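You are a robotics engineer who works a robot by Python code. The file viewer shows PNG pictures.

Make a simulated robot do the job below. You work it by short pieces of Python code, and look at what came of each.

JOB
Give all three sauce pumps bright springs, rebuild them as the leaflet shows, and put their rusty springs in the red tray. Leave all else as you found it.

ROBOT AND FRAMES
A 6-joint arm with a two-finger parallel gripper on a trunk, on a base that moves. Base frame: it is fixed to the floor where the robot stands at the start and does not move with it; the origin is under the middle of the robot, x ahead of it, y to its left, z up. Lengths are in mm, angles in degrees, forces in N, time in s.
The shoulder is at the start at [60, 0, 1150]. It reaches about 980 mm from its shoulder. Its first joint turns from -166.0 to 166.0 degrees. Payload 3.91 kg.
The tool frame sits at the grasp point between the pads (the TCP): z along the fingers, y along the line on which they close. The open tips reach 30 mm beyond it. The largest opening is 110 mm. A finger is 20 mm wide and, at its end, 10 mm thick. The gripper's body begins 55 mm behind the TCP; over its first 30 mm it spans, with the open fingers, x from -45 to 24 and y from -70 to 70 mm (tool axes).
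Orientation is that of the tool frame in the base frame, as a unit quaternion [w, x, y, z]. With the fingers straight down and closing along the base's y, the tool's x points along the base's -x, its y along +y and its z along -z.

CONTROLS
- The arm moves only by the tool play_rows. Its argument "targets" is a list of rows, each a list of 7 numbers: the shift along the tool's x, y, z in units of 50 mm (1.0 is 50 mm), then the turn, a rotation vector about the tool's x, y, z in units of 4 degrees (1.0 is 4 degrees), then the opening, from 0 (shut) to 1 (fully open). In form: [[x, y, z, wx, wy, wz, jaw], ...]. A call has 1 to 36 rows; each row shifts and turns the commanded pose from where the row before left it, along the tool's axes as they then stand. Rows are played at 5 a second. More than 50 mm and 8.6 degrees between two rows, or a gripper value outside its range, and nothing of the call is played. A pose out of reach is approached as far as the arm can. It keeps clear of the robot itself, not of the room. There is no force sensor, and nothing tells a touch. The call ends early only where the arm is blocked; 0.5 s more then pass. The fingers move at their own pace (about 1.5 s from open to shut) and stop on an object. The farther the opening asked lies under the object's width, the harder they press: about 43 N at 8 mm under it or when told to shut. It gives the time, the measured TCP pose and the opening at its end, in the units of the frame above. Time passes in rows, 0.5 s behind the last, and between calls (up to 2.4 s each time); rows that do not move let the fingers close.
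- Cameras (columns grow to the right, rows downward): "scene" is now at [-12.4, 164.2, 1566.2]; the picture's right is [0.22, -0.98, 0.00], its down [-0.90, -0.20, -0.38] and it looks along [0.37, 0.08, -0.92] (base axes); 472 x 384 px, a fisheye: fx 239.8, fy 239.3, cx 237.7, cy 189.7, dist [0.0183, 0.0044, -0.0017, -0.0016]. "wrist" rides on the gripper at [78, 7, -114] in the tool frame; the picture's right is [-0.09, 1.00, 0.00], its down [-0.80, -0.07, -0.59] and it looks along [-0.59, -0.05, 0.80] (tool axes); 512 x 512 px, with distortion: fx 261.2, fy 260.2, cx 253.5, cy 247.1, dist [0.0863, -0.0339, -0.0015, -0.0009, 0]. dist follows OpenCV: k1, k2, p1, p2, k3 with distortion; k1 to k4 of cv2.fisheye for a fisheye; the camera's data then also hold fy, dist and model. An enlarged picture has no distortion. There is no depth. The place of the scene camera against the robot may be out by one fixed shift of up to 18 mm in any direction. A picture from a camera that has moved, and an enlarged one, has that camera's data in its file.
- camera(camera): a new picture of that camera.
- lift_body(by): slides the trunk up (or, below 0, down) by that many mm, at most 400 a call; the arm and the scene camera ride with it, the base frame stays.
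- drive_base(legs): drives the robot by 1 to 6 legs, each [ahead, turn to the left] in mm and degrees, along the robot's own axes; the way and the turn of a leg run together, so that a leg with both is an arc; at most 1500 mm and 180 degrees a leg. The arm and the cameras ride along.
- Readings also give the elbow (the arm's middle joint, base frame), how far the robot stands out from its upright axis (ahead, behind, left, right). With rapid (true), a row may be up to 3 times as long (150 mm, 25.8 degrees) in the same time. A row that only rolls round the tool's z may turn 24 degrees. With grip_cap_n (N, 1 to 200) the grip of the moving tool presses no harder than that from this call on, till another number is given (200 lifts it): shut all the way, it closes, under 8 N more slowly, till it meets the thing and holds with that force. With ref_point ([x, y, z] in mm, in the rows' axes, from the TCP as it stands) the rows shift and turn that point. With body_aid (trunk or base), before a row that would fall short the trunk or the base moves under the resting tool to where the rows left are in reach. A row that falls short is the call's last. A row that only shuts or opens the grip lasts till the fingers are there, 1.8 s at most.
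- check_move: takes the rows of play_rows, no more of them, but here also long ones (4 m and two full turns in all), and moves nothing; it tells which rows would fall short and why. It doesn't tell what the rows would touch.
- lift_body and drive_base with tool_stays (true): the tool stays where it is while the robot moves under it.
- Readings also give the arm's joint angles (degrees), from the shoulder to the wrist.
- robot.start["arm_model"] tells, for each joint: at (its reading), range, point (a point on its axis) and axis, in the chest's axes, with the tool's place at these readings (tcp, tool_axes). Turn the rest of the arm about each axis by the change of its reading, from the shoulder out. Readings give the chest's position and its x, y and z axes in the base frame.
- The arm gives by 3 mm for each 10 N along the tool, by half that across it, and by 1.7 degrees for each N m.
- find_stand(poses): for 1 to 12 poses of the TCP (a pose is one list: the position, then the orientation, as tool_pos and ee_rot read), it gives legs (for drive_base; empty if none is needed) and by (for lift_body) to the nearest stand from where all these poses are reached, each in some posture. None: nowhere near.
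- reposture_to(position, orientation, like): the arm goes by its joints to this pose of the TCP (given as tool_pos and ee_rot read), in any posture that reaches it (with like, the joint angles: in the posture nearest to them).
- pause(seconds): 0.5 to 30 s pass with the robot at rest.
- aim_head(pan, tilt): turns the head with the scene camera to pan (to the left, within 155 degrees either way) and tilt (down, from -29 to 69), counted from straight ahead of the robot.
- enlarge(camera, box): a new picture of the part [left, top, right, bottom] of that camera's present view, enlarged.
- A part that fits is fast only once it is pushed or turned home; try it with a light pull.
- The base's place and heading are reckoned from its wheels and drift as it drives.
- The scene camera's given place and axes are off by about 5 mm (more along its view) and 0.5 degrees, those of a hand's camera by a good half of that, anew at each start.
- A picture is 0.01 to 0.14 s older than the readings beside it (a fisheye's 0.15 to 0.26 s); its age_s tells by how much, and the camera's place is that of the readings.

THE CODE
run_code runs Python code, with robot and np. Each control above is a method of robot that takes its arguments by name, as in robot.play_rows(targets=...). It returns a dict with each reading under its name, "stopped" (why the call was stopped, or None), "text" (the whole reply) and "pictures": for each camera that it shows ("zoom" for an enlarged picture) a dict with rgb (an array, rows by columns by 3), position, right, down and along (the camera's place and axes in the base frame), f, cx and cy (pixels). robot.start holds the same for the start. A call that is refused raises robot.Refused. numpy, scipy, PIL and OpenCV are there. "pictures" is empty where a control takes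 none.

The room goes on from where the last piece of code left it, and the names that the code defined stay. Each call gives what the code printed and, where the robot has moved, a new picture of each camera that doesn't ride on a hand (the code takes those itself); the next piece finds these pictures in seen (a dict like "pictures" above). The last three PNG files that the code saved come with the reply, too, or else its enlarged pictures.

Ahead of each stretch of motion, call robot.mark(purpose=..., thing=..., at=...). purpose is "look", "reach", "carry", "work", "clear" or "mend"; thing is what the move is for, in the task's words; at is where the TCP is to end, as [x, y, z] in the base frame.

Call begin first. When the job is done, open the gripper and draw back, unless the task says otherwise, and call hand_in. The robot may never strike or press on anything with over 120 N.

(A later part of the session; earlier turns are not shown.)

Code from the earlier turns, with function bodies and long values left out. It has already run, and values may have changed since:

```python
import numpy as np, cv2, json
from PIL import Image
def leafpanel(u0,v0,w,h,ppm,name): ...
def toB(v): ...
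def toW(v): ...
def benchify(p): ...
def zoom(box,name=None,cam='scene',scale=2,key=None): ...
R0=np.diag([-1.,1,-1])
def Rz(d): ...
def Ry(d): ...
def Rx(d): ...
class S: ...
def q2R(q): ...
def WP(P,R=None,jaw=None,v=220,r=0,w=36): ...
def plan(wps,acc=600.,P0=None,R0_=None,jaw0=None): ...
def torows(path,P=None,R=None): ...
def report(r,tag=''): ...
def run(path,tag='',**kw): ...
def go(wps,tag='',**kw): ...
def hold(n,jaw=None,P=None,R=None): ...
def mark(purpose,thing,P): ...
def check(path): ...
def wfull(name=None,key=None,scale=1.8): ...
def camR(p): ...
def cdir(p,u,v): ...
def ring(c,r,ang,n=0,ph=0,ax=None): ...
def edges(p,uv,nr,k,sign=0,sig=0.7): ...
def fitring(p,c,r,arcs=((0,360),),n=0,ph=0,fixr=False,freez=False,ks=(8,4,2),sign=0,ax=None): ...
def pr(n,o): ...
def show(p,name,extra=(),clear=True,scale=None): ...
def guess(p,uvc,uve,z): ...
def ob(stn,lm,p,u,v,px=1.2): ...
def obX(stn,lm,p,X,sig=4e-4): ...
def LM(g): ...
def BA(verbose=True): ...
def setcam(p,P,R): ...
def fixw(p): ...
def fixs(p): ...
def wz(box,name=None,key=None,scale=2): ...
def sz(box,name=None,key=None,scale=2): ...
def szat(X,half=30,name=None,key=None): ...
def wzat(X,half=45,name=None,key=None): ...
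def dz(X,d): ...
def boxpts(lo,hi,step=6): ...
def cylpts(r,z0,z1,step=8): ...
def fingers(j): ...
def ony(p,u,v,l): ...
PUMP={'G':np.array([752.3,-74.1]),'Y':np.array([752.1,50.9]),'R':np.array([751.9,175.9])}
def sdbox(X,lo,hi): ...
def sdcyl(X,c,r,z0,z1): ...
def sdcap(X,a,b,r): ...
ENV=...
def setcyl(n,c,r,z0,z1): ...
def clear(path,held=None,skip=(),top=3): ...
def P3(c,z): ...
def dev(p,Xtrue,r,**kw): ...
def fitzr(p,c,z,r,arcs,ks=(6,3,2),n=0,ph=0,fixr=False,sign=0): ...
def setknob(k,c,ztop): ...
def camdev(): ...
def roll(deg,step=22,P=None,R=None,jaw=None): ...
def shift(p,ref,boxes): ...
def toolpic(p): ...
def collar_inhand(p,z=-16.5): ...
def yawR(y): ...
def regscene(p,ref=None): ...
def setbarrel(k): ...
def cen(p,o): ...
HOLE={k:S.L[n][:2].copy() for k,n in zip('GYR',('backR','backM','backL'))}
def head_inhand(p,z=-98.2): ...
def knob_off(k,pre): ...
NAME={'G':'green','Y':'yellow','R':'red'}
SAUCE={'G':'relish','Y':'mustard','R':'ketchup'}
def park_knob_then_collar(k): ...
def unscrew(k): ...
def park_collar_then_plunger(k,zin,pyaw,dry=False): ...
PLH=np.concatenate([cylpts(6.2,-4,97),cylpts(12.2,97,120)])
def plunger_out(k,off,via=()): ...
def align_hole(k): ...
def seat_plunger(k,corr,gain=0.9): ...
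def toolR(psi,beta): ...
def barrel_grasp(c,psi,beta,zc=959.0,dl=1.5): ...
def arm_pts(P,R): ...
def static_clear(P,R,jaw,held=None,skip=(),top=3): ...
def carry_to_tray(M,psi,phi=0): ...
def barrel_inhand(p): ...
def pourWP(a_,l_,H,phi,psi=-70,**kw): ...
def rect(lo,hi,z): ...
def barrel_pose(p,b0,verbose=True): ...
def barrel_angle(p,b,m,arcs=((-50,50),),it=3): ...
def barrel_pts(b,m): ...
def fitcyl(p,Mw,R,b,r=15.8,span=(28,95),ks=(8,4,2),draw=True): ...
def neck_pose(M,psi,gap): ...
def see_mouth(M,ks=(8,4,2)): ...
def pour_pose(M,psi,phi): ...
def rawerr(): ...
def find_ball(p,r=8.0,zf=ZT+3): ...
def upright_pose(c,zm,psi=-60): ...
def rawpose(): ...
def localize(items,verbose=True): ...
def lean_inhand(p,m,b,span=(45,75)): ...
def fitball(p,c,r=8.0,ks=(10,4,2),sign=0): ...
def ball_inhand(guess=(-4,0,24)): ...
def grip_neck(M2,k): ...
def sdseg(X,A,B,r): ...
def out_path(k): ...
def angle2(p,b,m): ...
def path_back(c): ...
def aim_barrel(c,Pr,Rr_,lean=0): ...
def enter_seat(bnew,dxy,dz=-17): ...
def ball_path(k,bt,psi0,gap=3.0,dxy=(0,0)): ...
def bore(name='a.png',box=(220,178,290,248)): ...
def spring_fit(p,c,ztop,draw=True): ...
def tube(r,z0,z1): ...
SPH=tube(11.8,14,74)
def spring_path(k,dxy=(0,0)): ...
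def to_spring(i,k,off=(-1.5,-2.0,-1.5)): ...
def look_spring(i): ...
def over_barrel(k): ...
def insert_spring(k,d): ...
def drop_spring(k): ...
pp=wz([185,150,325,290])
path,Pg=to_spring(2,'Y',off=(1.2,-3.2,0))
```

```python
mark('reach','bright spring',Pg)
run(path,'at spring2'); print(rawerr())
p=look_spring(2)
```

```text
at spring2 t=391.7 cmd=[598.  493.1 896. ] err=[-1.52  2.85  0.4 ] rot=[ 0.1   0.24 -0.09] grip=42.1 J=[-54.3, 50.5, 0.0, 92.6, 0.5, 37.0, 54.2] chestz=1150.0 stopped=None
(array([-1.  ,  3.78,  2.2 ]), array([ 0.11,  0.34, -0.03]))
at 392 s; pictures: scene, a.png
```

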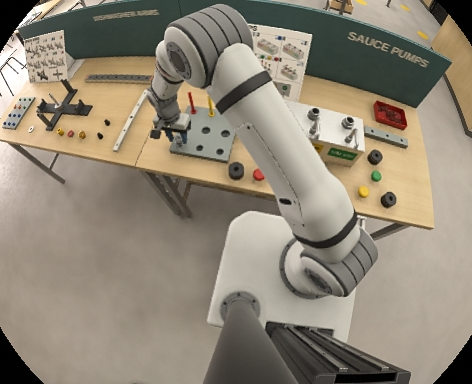

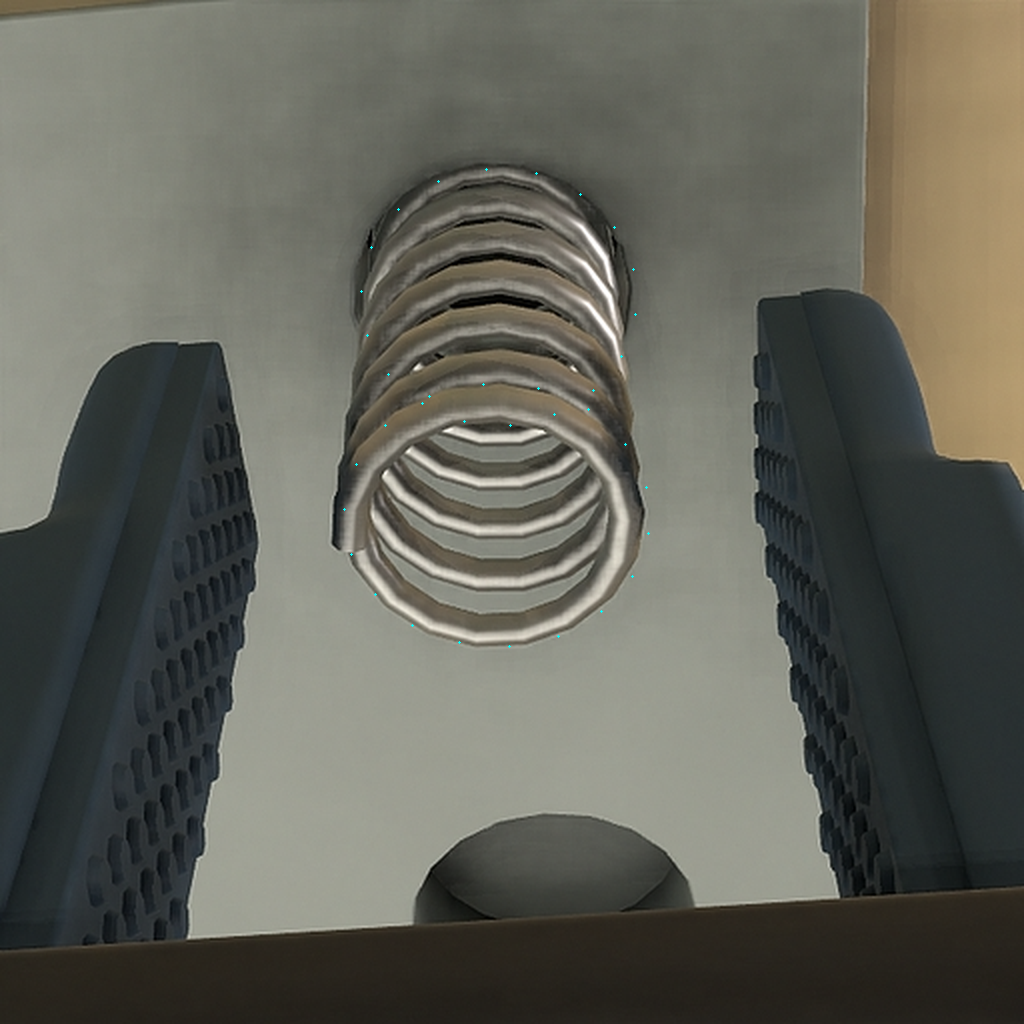

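```python
run(hold(1,17,P=S.P+[0,-0.5,0]),'grip spring')
p=wz([185,150,325,290]); show(p,'b.png',extra=[ring(P3(S.P[:2],S.P[2]-14.8),11.75,np.arange(0,360,10.))])
assert 21<S.last['grip_width']<25
ENV.pop('spring2')
path,Pd=spring_path('G',(0.3,-2.3))
cl=[static_clear(P,R,23,held=SPH,top=1)[0][0] for P,R,j in path]; print(cl); check(path); assert min(c[0] for c in cl[2:])>6
mark('carry','bright spring of the relish pump',P3(PUMP['G'],1007))
run(path,'spring over G'); print(rawerr())
dd=over_barrel('G')
```

```text
grip spring t=392.9 cmd=[598.  492.6 896. ] err=[-0.77  2.45  0.7 ] rot=[ 0.1   0.24 -0.09] grip=23.1 J=[-54.2, 50.5, 0.0, 92.7, 0.5, 36.9, 54.1] chestz=1150.0 stopped=None
[(-7.1, 'held', 'plate'), (7.9, 'held', 'plate'), (37.7, 'held', 'plate'), (64.6, 'held', 'plate'), (82.4, 'held', 'plate'), (78.6, 'held', 'rodY'), (55.4, 'held', 'rodG'), (41.3, 'held', 'rodG'), (59.7, 'held', 'rodG'), (52.8, 'held', 'barrelR'), (26.0, 'held', 'barrelR'), (26.4, 'held', 'barrelR'), (42.2, 'held', 'barrelY'), (27.1, 'held', 'barrelY'), (28.1, 'held', 'barrelY'), (33.0, 'held', 'barrelG'), (28.1, 'held', 'barrelG'), (22.8, 'held', 'barrelG'), (15.0, 'held', 'barrelG'), (6.3, 'held', 'barrelG')]
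20 every row is in reach
spring over G t=397.3 cmd=[ 752.6  -76.4 1053. ] err=[ 1.06  0.93 -1.5 ] rot=[ 0.08  0.47 -0.09] grip=23.1 J=[11.0, 26.9, 0.0, 107.8, 0.0, 45.7, -10.7] chestz=1149.6 stopped=None
(array([0.93, 3.38, 0.3 ]), array([ 0.1 ,  0.39, -0.14]))
flange [752.73 -77.02 957.5 ] r=20.50 ph=0.0 med=0.34 ok=0.93
flange - TCP [ 0.13 -0.62]
at 397 s; pictures: scene, b.png, a.png
```

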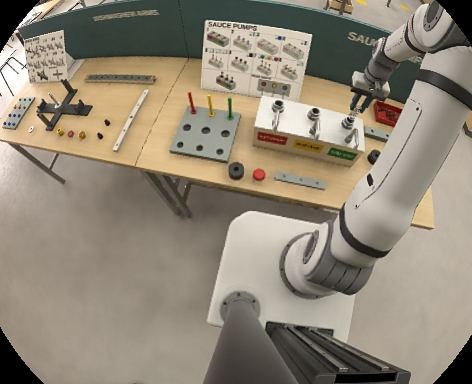

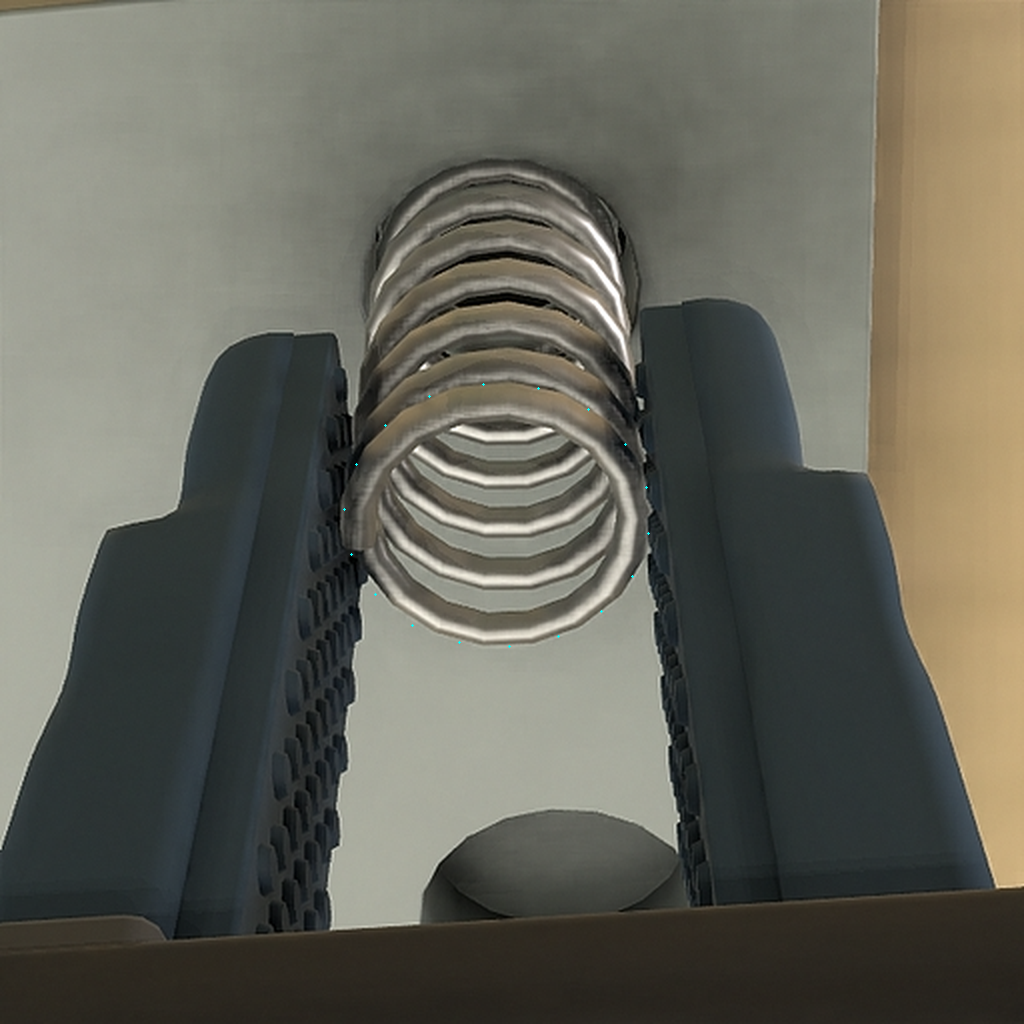

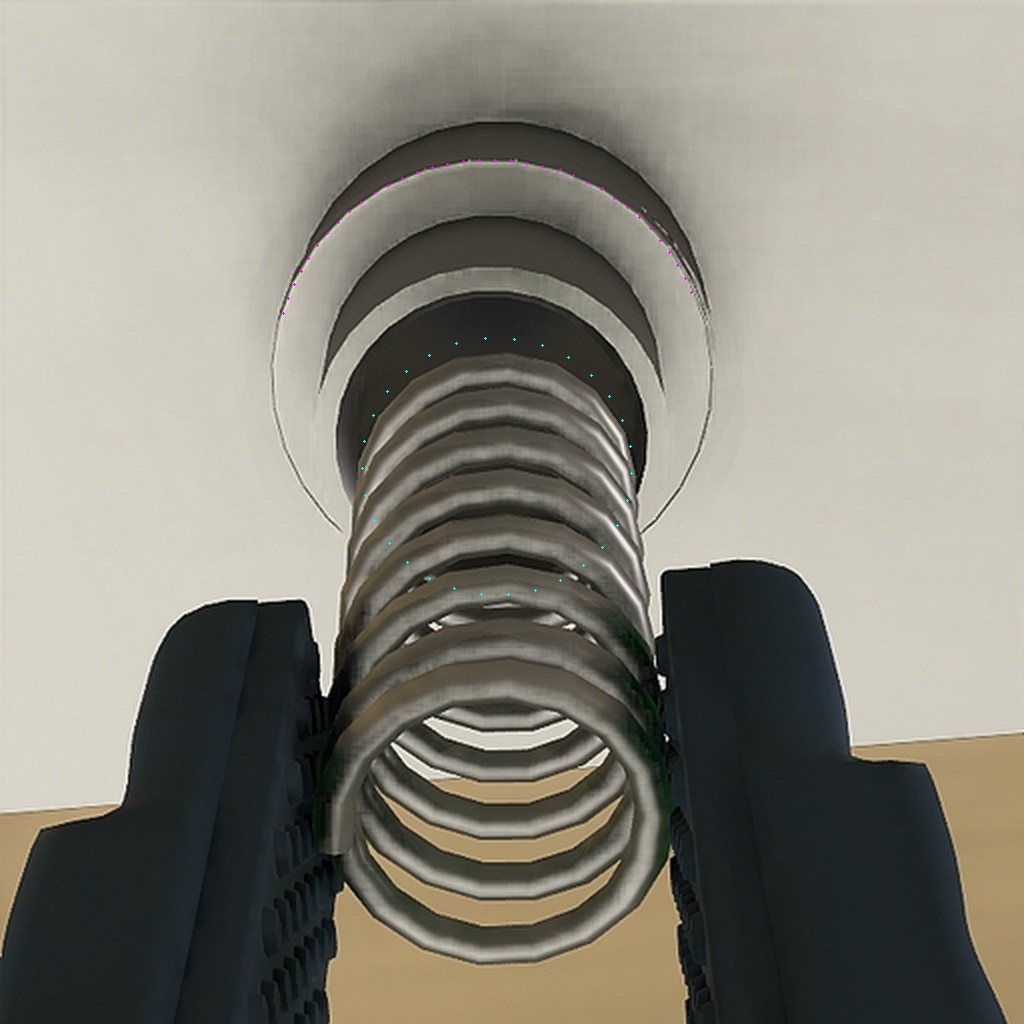

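```python
e=insert_spring('G',(-0.4,-0.4))
```

```text
spring in G t=398.5 cmd=[ 752.2  -76.8 1006.8] err=[-1.25  1.8  -0.3 ] rot=[ 0.1   0.24 -0.09] grip=23.1 J=[11.1, 31.1, 0.0, 109.5, 0.2, 39.5, -11.0] chestz=1149.6 stopped=None
(array([-1.23,  1.44,  0.7 ]), array([ 0.14,  0.17, -0.22]))
at 399 s; pictures: scene, a.png
```

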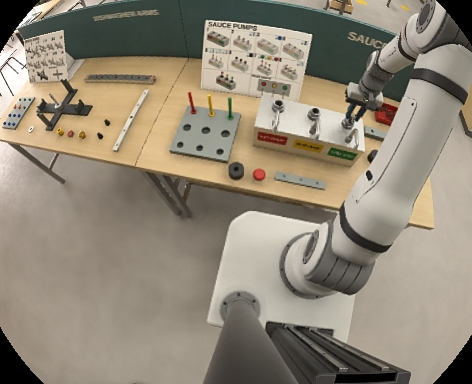

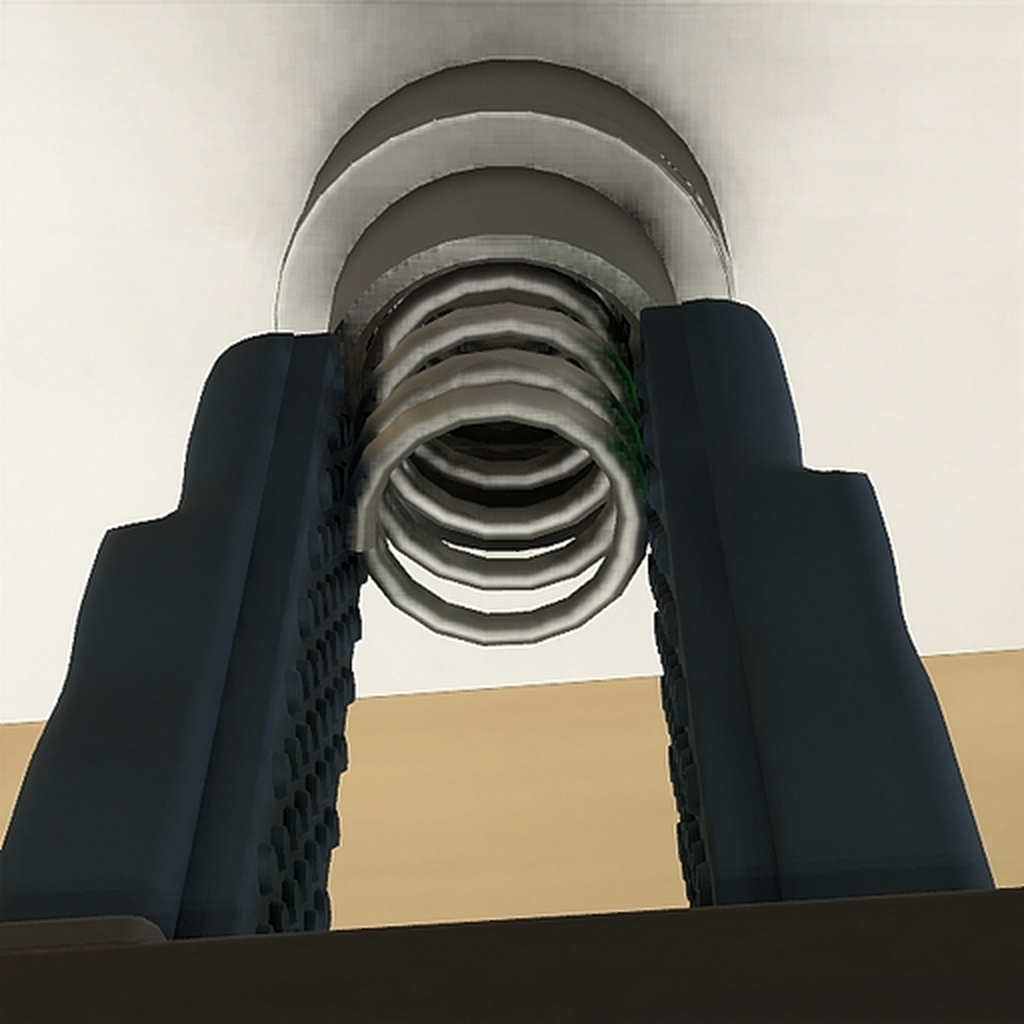

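```python
drop_spring('G')
def to_plunger(k,off=(0.5,-2.4,0)):
    Pg=P3(HOLE[k],943.5)+off
    w=[WP(S.P+[0,3,18],r=12,v=150)]
    if any(('rod'+j) in ENV and abs(ENV['rod'+j](np.array([[*PUMP[j],1000.]]))[0])<7 for j in 'GYR'): w=[WP(S.P+[0,0,50],r=25,v=200),WP([756,Pg[1]-90,1092],r=50,v=240),WP(Pg+[0,0,75],r=35,v=240)]
    else: w+=[WP(Pg+[0,0,85],r=45,v=240,jaw=32)]
    w+=[WP(Pg+[0,0,10],v=140),WP(Pg,v=60)]
    return plan(w),Pg
def look_rod(k):
    p=wz([190,95,320,225]); q=toolpic(p)
    o=fitring(p,P3(HOLE[k],845.4)+[0,-2,0],12.19,arcs=((30,330),),fixr=True,ks=(16,6,2)); pr('head',o); show(p,'a.png')
    p2=wz([215,215,295,295]); o2=fitring(p2,P3(o['c'],947),5.2,ks=(30,10,3)); pr('rod top',o2); show(p2,'c.png')
    print('head-TCP',o['c'][:2]-S.P[:2],'top-TCP',o2['c'][:2]-S.P[:2]); return o['c'][:2]-S.P[:2]
path,Pg=to_plunger('G'); d=clear(path,top=5); check(path); assert d>5
mark('reach','green plunger',Pg)
run(path,'at plunger G'); print(rawerr())
dd=look_rod('G')
```

```text
drop spring G t=399.3 cmd=[ 752.2  -76.8 1006.8] err=[-0.69  1.48 -1.  ] rot=[ 0.1   0.24 -0.09] grip=42.3 J=[11.1, 31.1, 0.0, 109.6, 0.1, 39.4, -11.0] chestz=1149.6 stopped=None
rows 14 clear: [(('fing', 'rodG'), np.float64(7.5), 11), (('fing', 'barrelG'), np.float64(11.9), 0), (('fing', 'barrelY'), np.float64(22.9), 2), (('fing', 'barrelR'), np.float64(23.9), 5), (('fing', 'rodY'), np.float64(39.3), 13)]
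14 every row is in reach
at plunger G t=402.5 cmd=[757.69 344.08 943.5 ] err=[-0.12  0.98 -1.4 ] rot=[ 0.1   0.24 -0.09] grip=32.3 J=[-33.0, 46.9, 0.0, 90.7, 0.3, 42.5, 33.1] chestz=1149.6 stopped=None
(array([-0.25,  2.22,  1.  ]), array([ 0.12,  0.17, -0.2 ]))
head [756.79 344.23 845.4 ] r=12.19 ph=0.0 med=0.61 ok=0.81
rod top [758.85 344.83 947.  ] r=5.95 ph=0.0 med=0.41 ok=0.89
head-TCP [-0.9   0.15] top-TCP [1.16 0.75]
at 402 s; pictures: scene, b.png, a.png, c.png
```

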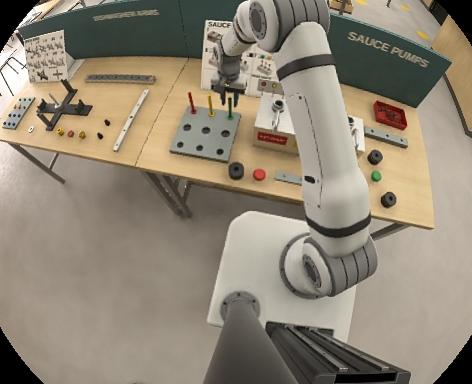

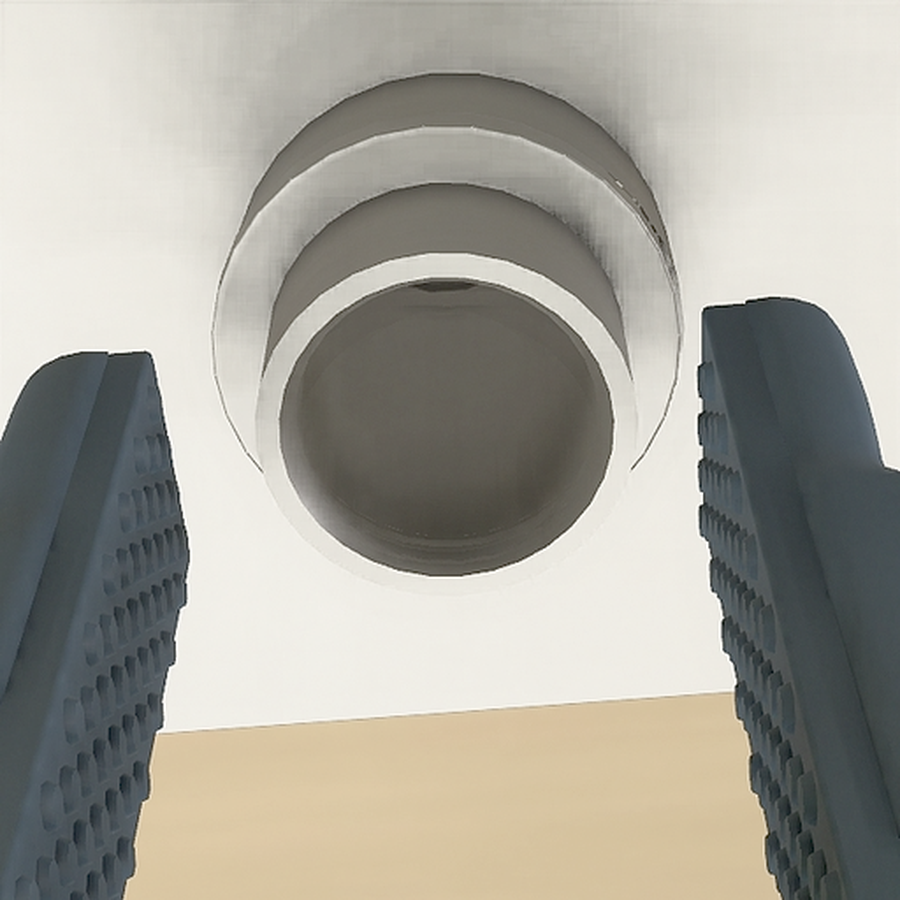

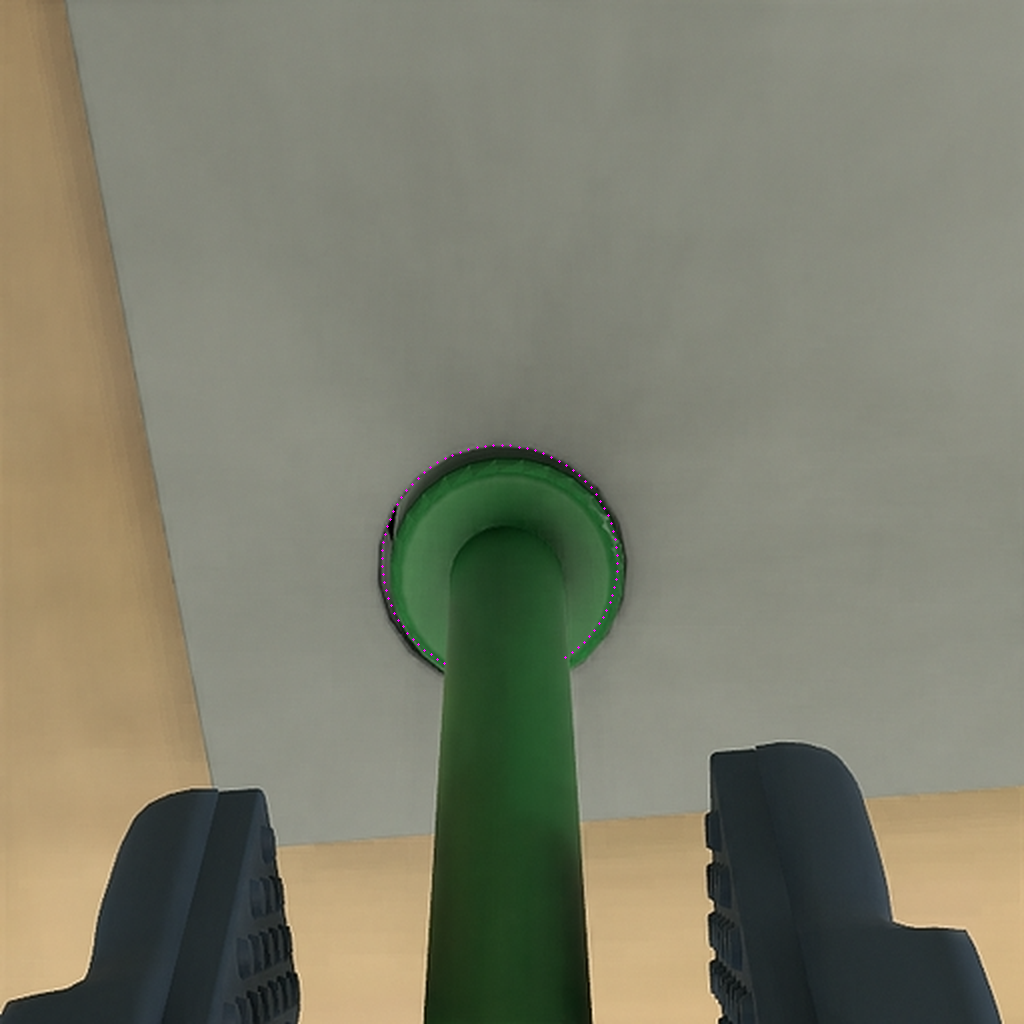

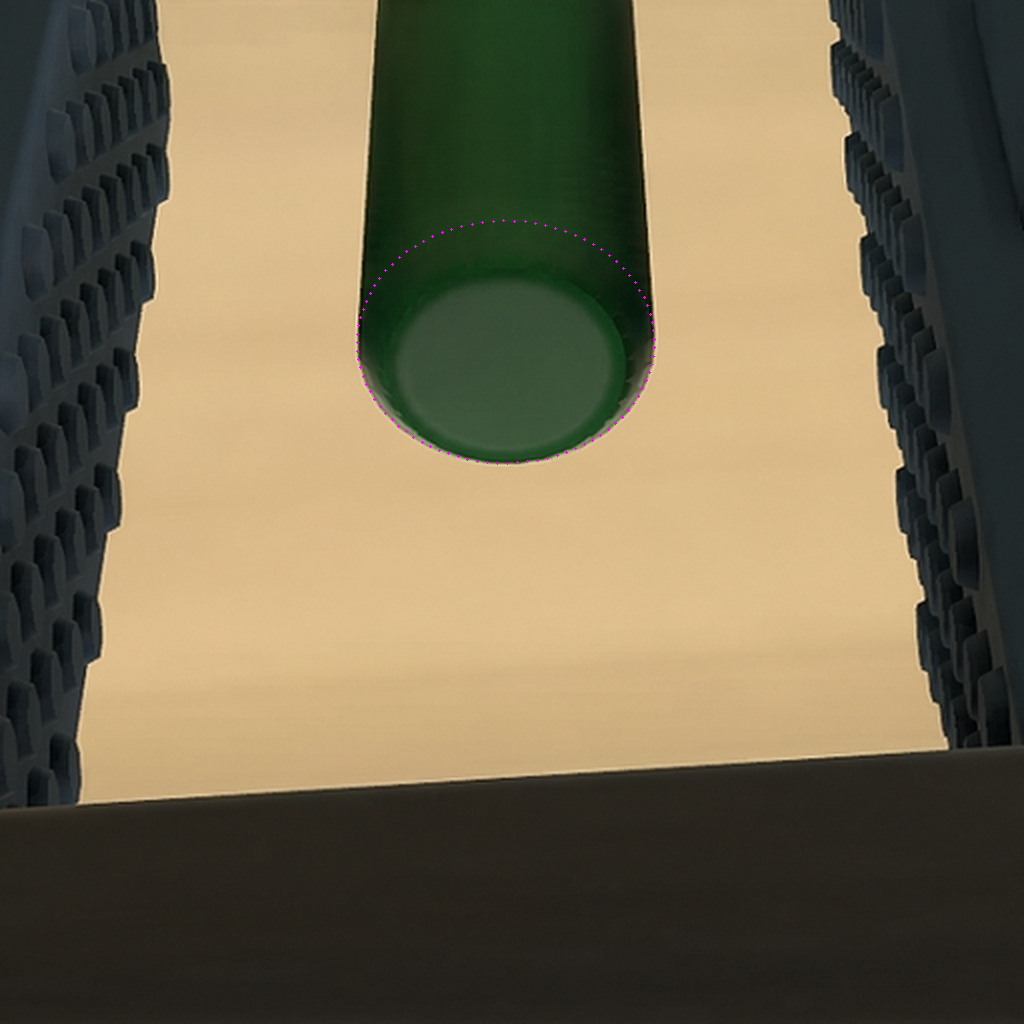

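```python
def plunger_carry(k,off,dxy):
    P1=S.P+[off[0],off[1],0]; c=np.array(PUMP[k])+dxy; ENV.pop('rod'+k)
    run([(P1,R0,S.jaw-6),(P1,R0,0)],'grip plunger'); assert 9<S.last['grip_width']<14
    w=[WP(P1+[0,0,24],v=70),WP(P3(P1,1040 if k=='G' else 1092),v=220,r=50 if k=='G' else 22),WP([755,265,1118],v=240,r=45 if k!='R' else 30),WP(P3(c,1118),v=240,r=14),WP(P3(c,1098),v=45)]
    path=plan(w); cl=[static_clear(P,R,12,held=PLH,top=1)[0][0] for P,R,j in path]; print(cl); check(path)
    return path,min(c_[0] for c_ in cl[2:-1])
def over_mouth(k):
    p=wz([200,95,310,205]); q=toolpic(p)
    im=p['rgb'].astype(float); sat=(im.max(2)-im.min(2))/(im.max(2)+8); q['rgb']=np.dstack([np.clip(sat*400,0,255).astype(np.uint8)]*3)
    oh=fitring(q,[0,0,-98.2],12.19,arcs=((40,100),(260,320)),fixr=True,ks=(14,6,2),sign=-1); pr('head top',oh)
    ob_=fitring(q,[oh['c'][0],oh['c'][1],-118.0],12.19,arcs=((115,245),),fixr=True,ks=(14,6,2),sign=-1); pr('head bottom',ob_)
    p['draw']=q['draw']
    o=fitring(p,P3(S.P[:2],957.5),20.5,arcs=((100,260),),ks=(18,6,2),fixr=True); pr('flange',o)
    show(p,'a.png'); print('flange-TCP',o['c'][:2]-S.P[:2]); return o['c'][:2]-S.P[:2],oh['c'][:2],ob_['c'][:2]
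path,d=plunger_carry('G',(0.6,0.7),(0.2,-2.0)); print(d)
```

```text
grip plunger t=403.8 cmd=[758.29 344.78 943.5 ] err=[0.09 0.92 1.2 ] rot=[-0.02  0.23 -0.09] grip=10.8 J=[-33.0, 47.0, 0.0, 90.4, 0.2, 42.8, 33.1] chestz=1149.6 stopped=None
[(-5.9, 'held', 'plate'), (7.7, 'held', 'plate'), (35.6, 'held', 'plate'), (67.0, 'held', 'rodY'), (60.1, 'held', 'box'), (46.3, 'held', 'box'), (43.1, 'held', 'barrelR'), (25.3, 'held', 'barrelR'), (25.3, 'held', 'barrelR'), (35.1, 'held', 'barrelY'), (25.3, 'held', 'barrelY'), (27.7, 'held', 'barrelY'), (28.1, 'held', 'barrelG'), (24.9, 'held', 'barrelG'), (19.8, 'held', 'barrelG'), (13.1, 'held', 'barrelG'), (5.3, 'held', 'barrelG')]
17 every row is in reach
13.1
at 404 s; pictures: scene
```

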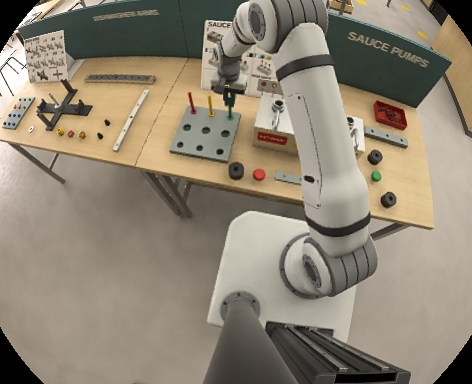

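```python
mark('carry','green plunger',P3(PUMP['G'],1040))
run(path,'plunger over G'); print(rawerr())
dd=over_mouth('G')
ps=regscene(szat(P3(PUMP['G'],985),16)); show(ps,'b.png',extra=[ring(P3(PUMP['G'],972.7),13.8,np.arange(0,360,10.)),ring(P3(PUMP['G'],S.P[2]-118),12.19,np.arange(0,360,10.))])
```

```text
plunger over G t=407.6 cmd=[ 752.5  -76.1 1098. ] err=[0.07 2.37 0.2 ] rot=[ 0.1   0.24 -0.09] grip=10.8 J=[10.9, 22.9, 0.0, 105.7, 0.0, 51.6, -10.7] chestz=1149.6 stopped=None
(array([0.82, 2.53, 0.6 ]), array([ 0.09,  0.16, -0.16]))
head top [ -0.79  -0.05 -98.2 ] r=12.19 ph=0.0 med=0.24 ok=1.00
head bottom [  -2.65   -0.43 -118.  ] r=12.19 ph=0.0 med=0.58 ok=0.85
flange [753.43 -76.97 957.5 ] r=20.50 ph=0.0 med=0.35 ok=0.99
flange-TCP [ 0.93 -0.87]
at 408 s; pictures: scene, a.png, b.png
```

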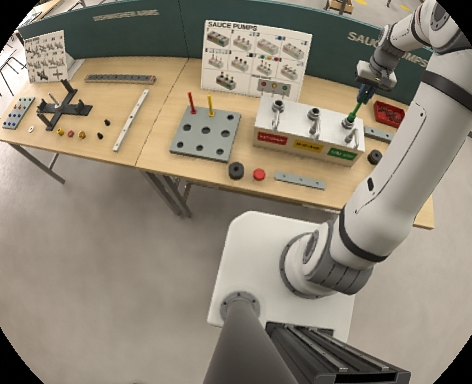

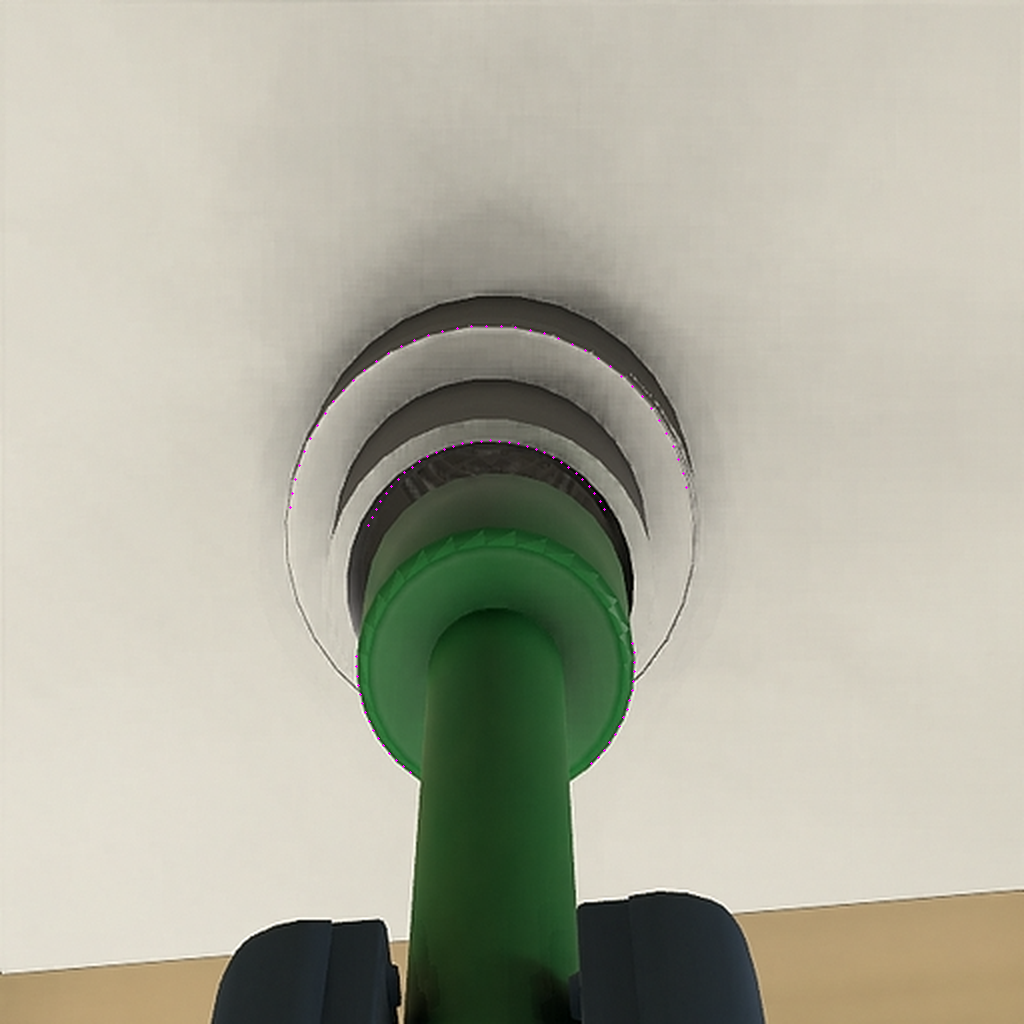

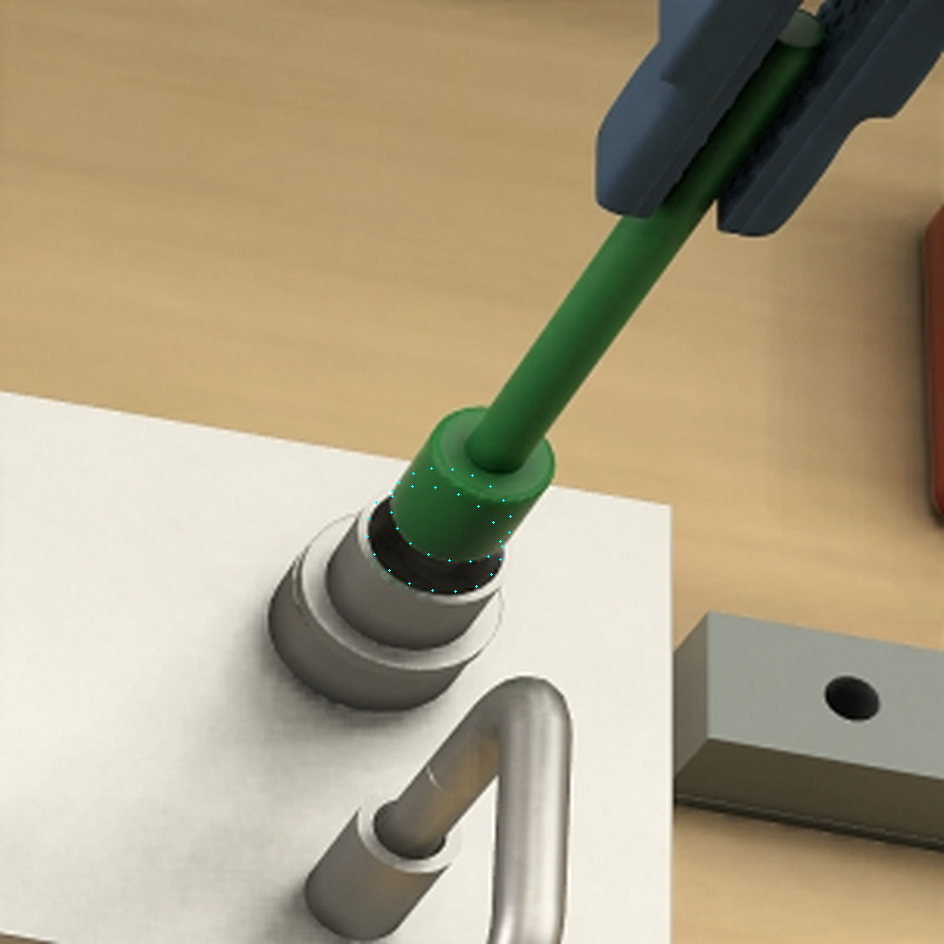

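```python
def insert_plunger(k,d):
    P=S.P+[d[0],d[1],0]
    go([WP(P+[0,0,-2.5],v=20,r=1.5),WP(P3(P,1085),v=28)],'enter'); e=rawerr(); print(e)
    if (e[0][2]+S.Pm[2]-S.P[2])/2>3: wz([200,95,310,205],'a.png'); raise RuntimeError('caught')
    go([WP(P3(P,1048),v=80),WP(P3(P,1040.2),v=30)],'plunger in '+k); e=rawerr(); print(e)
    wz([180,110,330,260],'a.png')
insert_plunger('G',(0.7,-0.8))
```

```text
enter t=408.5 cmd=[ 753.2  -76.9 1085. ] err=[ 0.85  2.8  -0.5 ] rot=[ 0.1   0.24 -0.2 ] grip=10.8 J=[11.0, 24.1, 0.0, 106.2, 0.1, 50.0, -10.7] chestz=1149.6 stopped=None
(array([ 1.03,  2.06, -0.5 ]), array([ 0.07,  0.26, -0.09]))
plunger in G t=409.8 cmd=[ 753.2  -76.9 1040.2] err=[ 0.06  3.29 -0.1 ] rot=[ 0.1   0.24 -0.09] grip=10.8 J=[10.9, 27.9, 0.0, 108.3, 0.0, 44.0, -10.7] chestz=1149.6 stopped=None
(array([0.03, 2.61, 0.9 ]), array([ 0.08,  0.31, -0.15]))
at 410 s; pictures: scene, a.png
```

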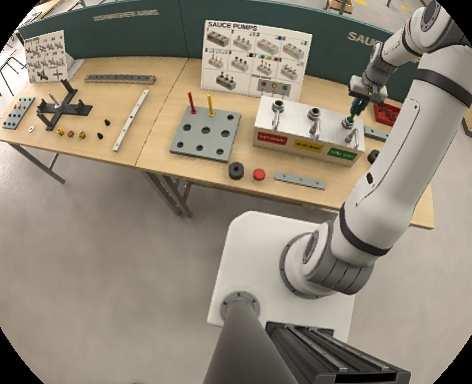

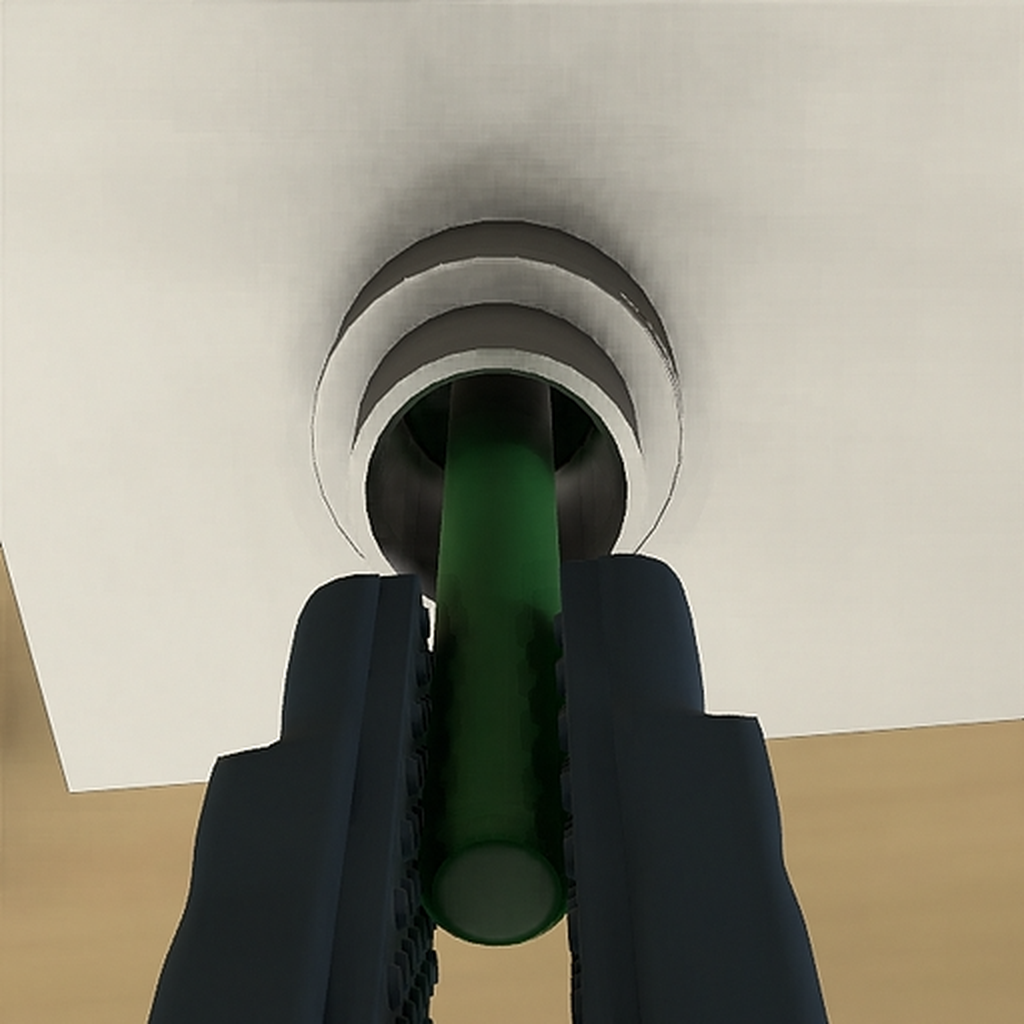

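```python
ROD={}
def release_plunger(k):
    mark('clear',NAME[k]+' plunger',S.P)
    run(hold(1,32),'release')
    p2=wz([215,205,295,285]); o2=fitring(p2,P3(S.P[:2],1043.5),5.95,arcs=((-100,100),),ks=(40,14,4),fixr=True); pr('rod top',o2); show(p2,'b.png')
    print('top-TCP',o2['c'][:2]-S.P[:2]); setcyl('rod'+k,PUMP[k],6.2,940,1043.5)
    ps=regscene(szat(P3(PUMP[k],1010),26)); show(ps,'a.png',extra=[ring(P3(PUMP[k],972.7),13.8,np.arange(0,360,10.)),ring(P3(PUMP[k],1043.5),5,np.arange(0,360,10.))])
release_plunger('G')
path,Pg=to_plunger('Y',off=(0.9,-1.9,0)); d=clear(path,top=5); check(path); print([static_clear(P,R,j,top=1)[0][0] for P,R,j in path])
```

```text
release t=410.5 cmd=[ 753.2  -76.9 1040.2] err=[0.17 3.2  0.4 ] rot=[ 0.1   0.24 -0.09] grip=31.7 J=[11.0, 27.9, 0.0, 108.4, 0.0, 44.0, -10.7] chestz=1149.6 stopped=None
rod top [ 753.64  -76.89 1043.5 ] r=5.95 ph=0.0 med=0.20 ok=1.00
top-TCP [0.44 0.01]
rows 17 clear: [(('fing', 'rodG'), np.float64(7.0), 0), (('fing', 'rodY'), np.float64(7.9), 14), (('fing', 'rodR'), np.float64(38.8), 16), (('fing', 'barrelG'), np.float64(46.9), 0), (('body', 'rodY'), np.float64(51.5), 16)]
17 every row is in reach
[(7.0, 'fing', 'rodG'), (13.4, 'fing', 'rodG'), (23.7, 'fing', 'rodG'), (65.0, 'fing', 'rodG'), (68.5, 'fing', 'spoutY'), (77.1, 'fing', 'spoutY'), (69.3, 'fing', 'spoutR'), (69.7, 'fing', 'spoutR'), (84.6, 'fing', 'spoutR'), (115.4, 'fing', 'spoutR'), (113.7, 'fing', 'rodY'), (78.0, 'fing', 'rodY'), (47.9, 'fing', 'rodY'), (24.9, 'fing', 'rodY'), (7.9, 'fing', 'rodY'), (7.9, 'fing', 'rodY'), (7.9, 'fing', 'rodY')]
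at 411 s; pictures: scene, b.png, a.png
```

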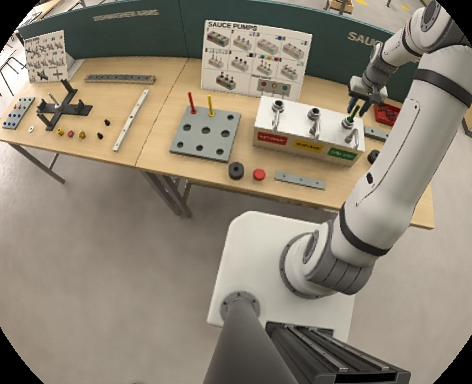

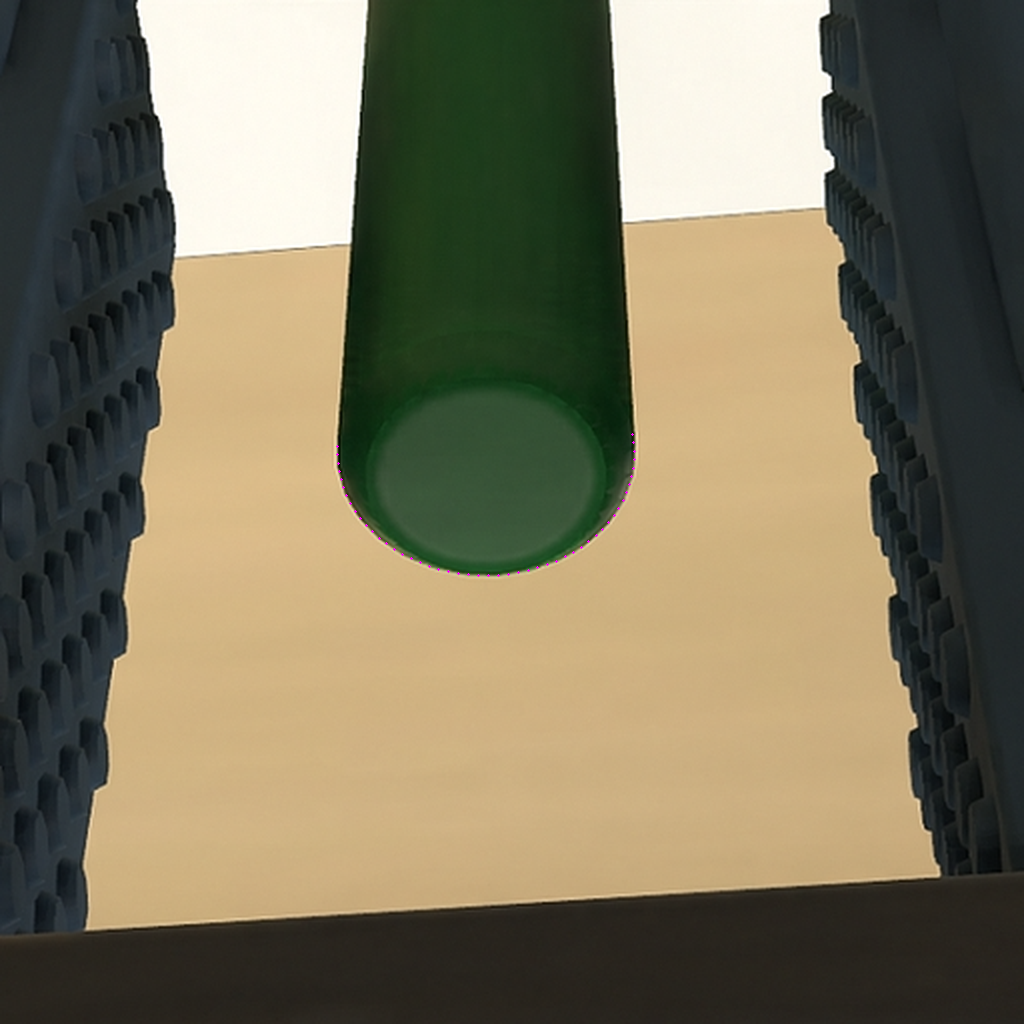

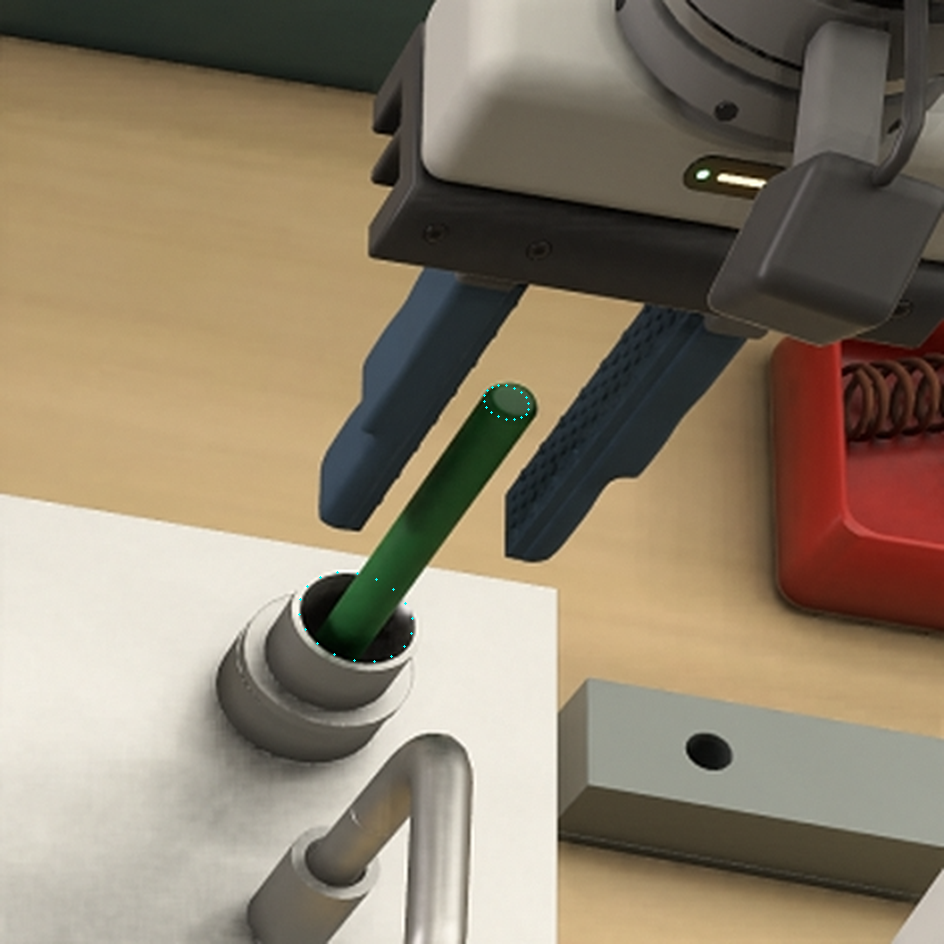

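```python
def to_plunger(k,off):
    Pg=P3(HOLE[k],943.5)+off
    w=[WP(S.P+[0,0,58],r=22,v=200),WP([756,Pg[1]-100,1085],r=55,v=240),WP(Pg+[0,0,75],r=32,v=240),WP(Pg+[0,0,10],v=140),WP(Pg,v=60)]
    return plan(w),Pg
def look_rod(k):
    p2=wz([215,205,295,285]); o2=fitring(p2,P3(S.P[:2],S.P[2]+3.3),5.95,arcs=((-100,100),),ks=(40,14,4),fixr=True); pr('rod top',o2); show(p2,'a.png')
    print('top-TCP',o2['c'][:2]-S.P[:2]); return o2['c'][:2]-S.P[:2]
path,Pg=to_plunger('Y',off=(0.9,-1.9,0)); d=clear(path,top=5); assert d>6
mark('reach','yellow plunger',Pg)
run(path,'at plunger Y'); print(rawerr())
dd=look_rod('Y')
```

```text
rows 17 clear: [(('fing', 'rodG'), np.float64(7.0), 0), (('fing', 'rodY'), np.float64(7.9), 14), (('fing', 'rodR'), np.float64(38.8), 16), (('fing', 'barrelG'), np.float64(47.0), 0), (('body', 'rodY'), np.float64(51.5), 16)]
at plunger Y t=414.4 cmd=[757.96 419.59 943.5 ] err=[ 0.03  1.11 -1.6 ] rot=[ 0.1   0.24 -0.09] grip=31.7 J=[-38.4, 52.3, 0.0, 79.4, 0.3, 48.5, 38.6] chestz=1149.6 stopped=None
(array([-0.05,  1.34,  0.2 ]), array([ 0.03,  0.2 , -0.14]))
rod top [757.73 420.11 946.8 ] r=5.95 ph=0.0 med=0.56 ok=1.00
top-TCP [-0.23  0.52]
at 414 s; pictures: scene, a.png
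```

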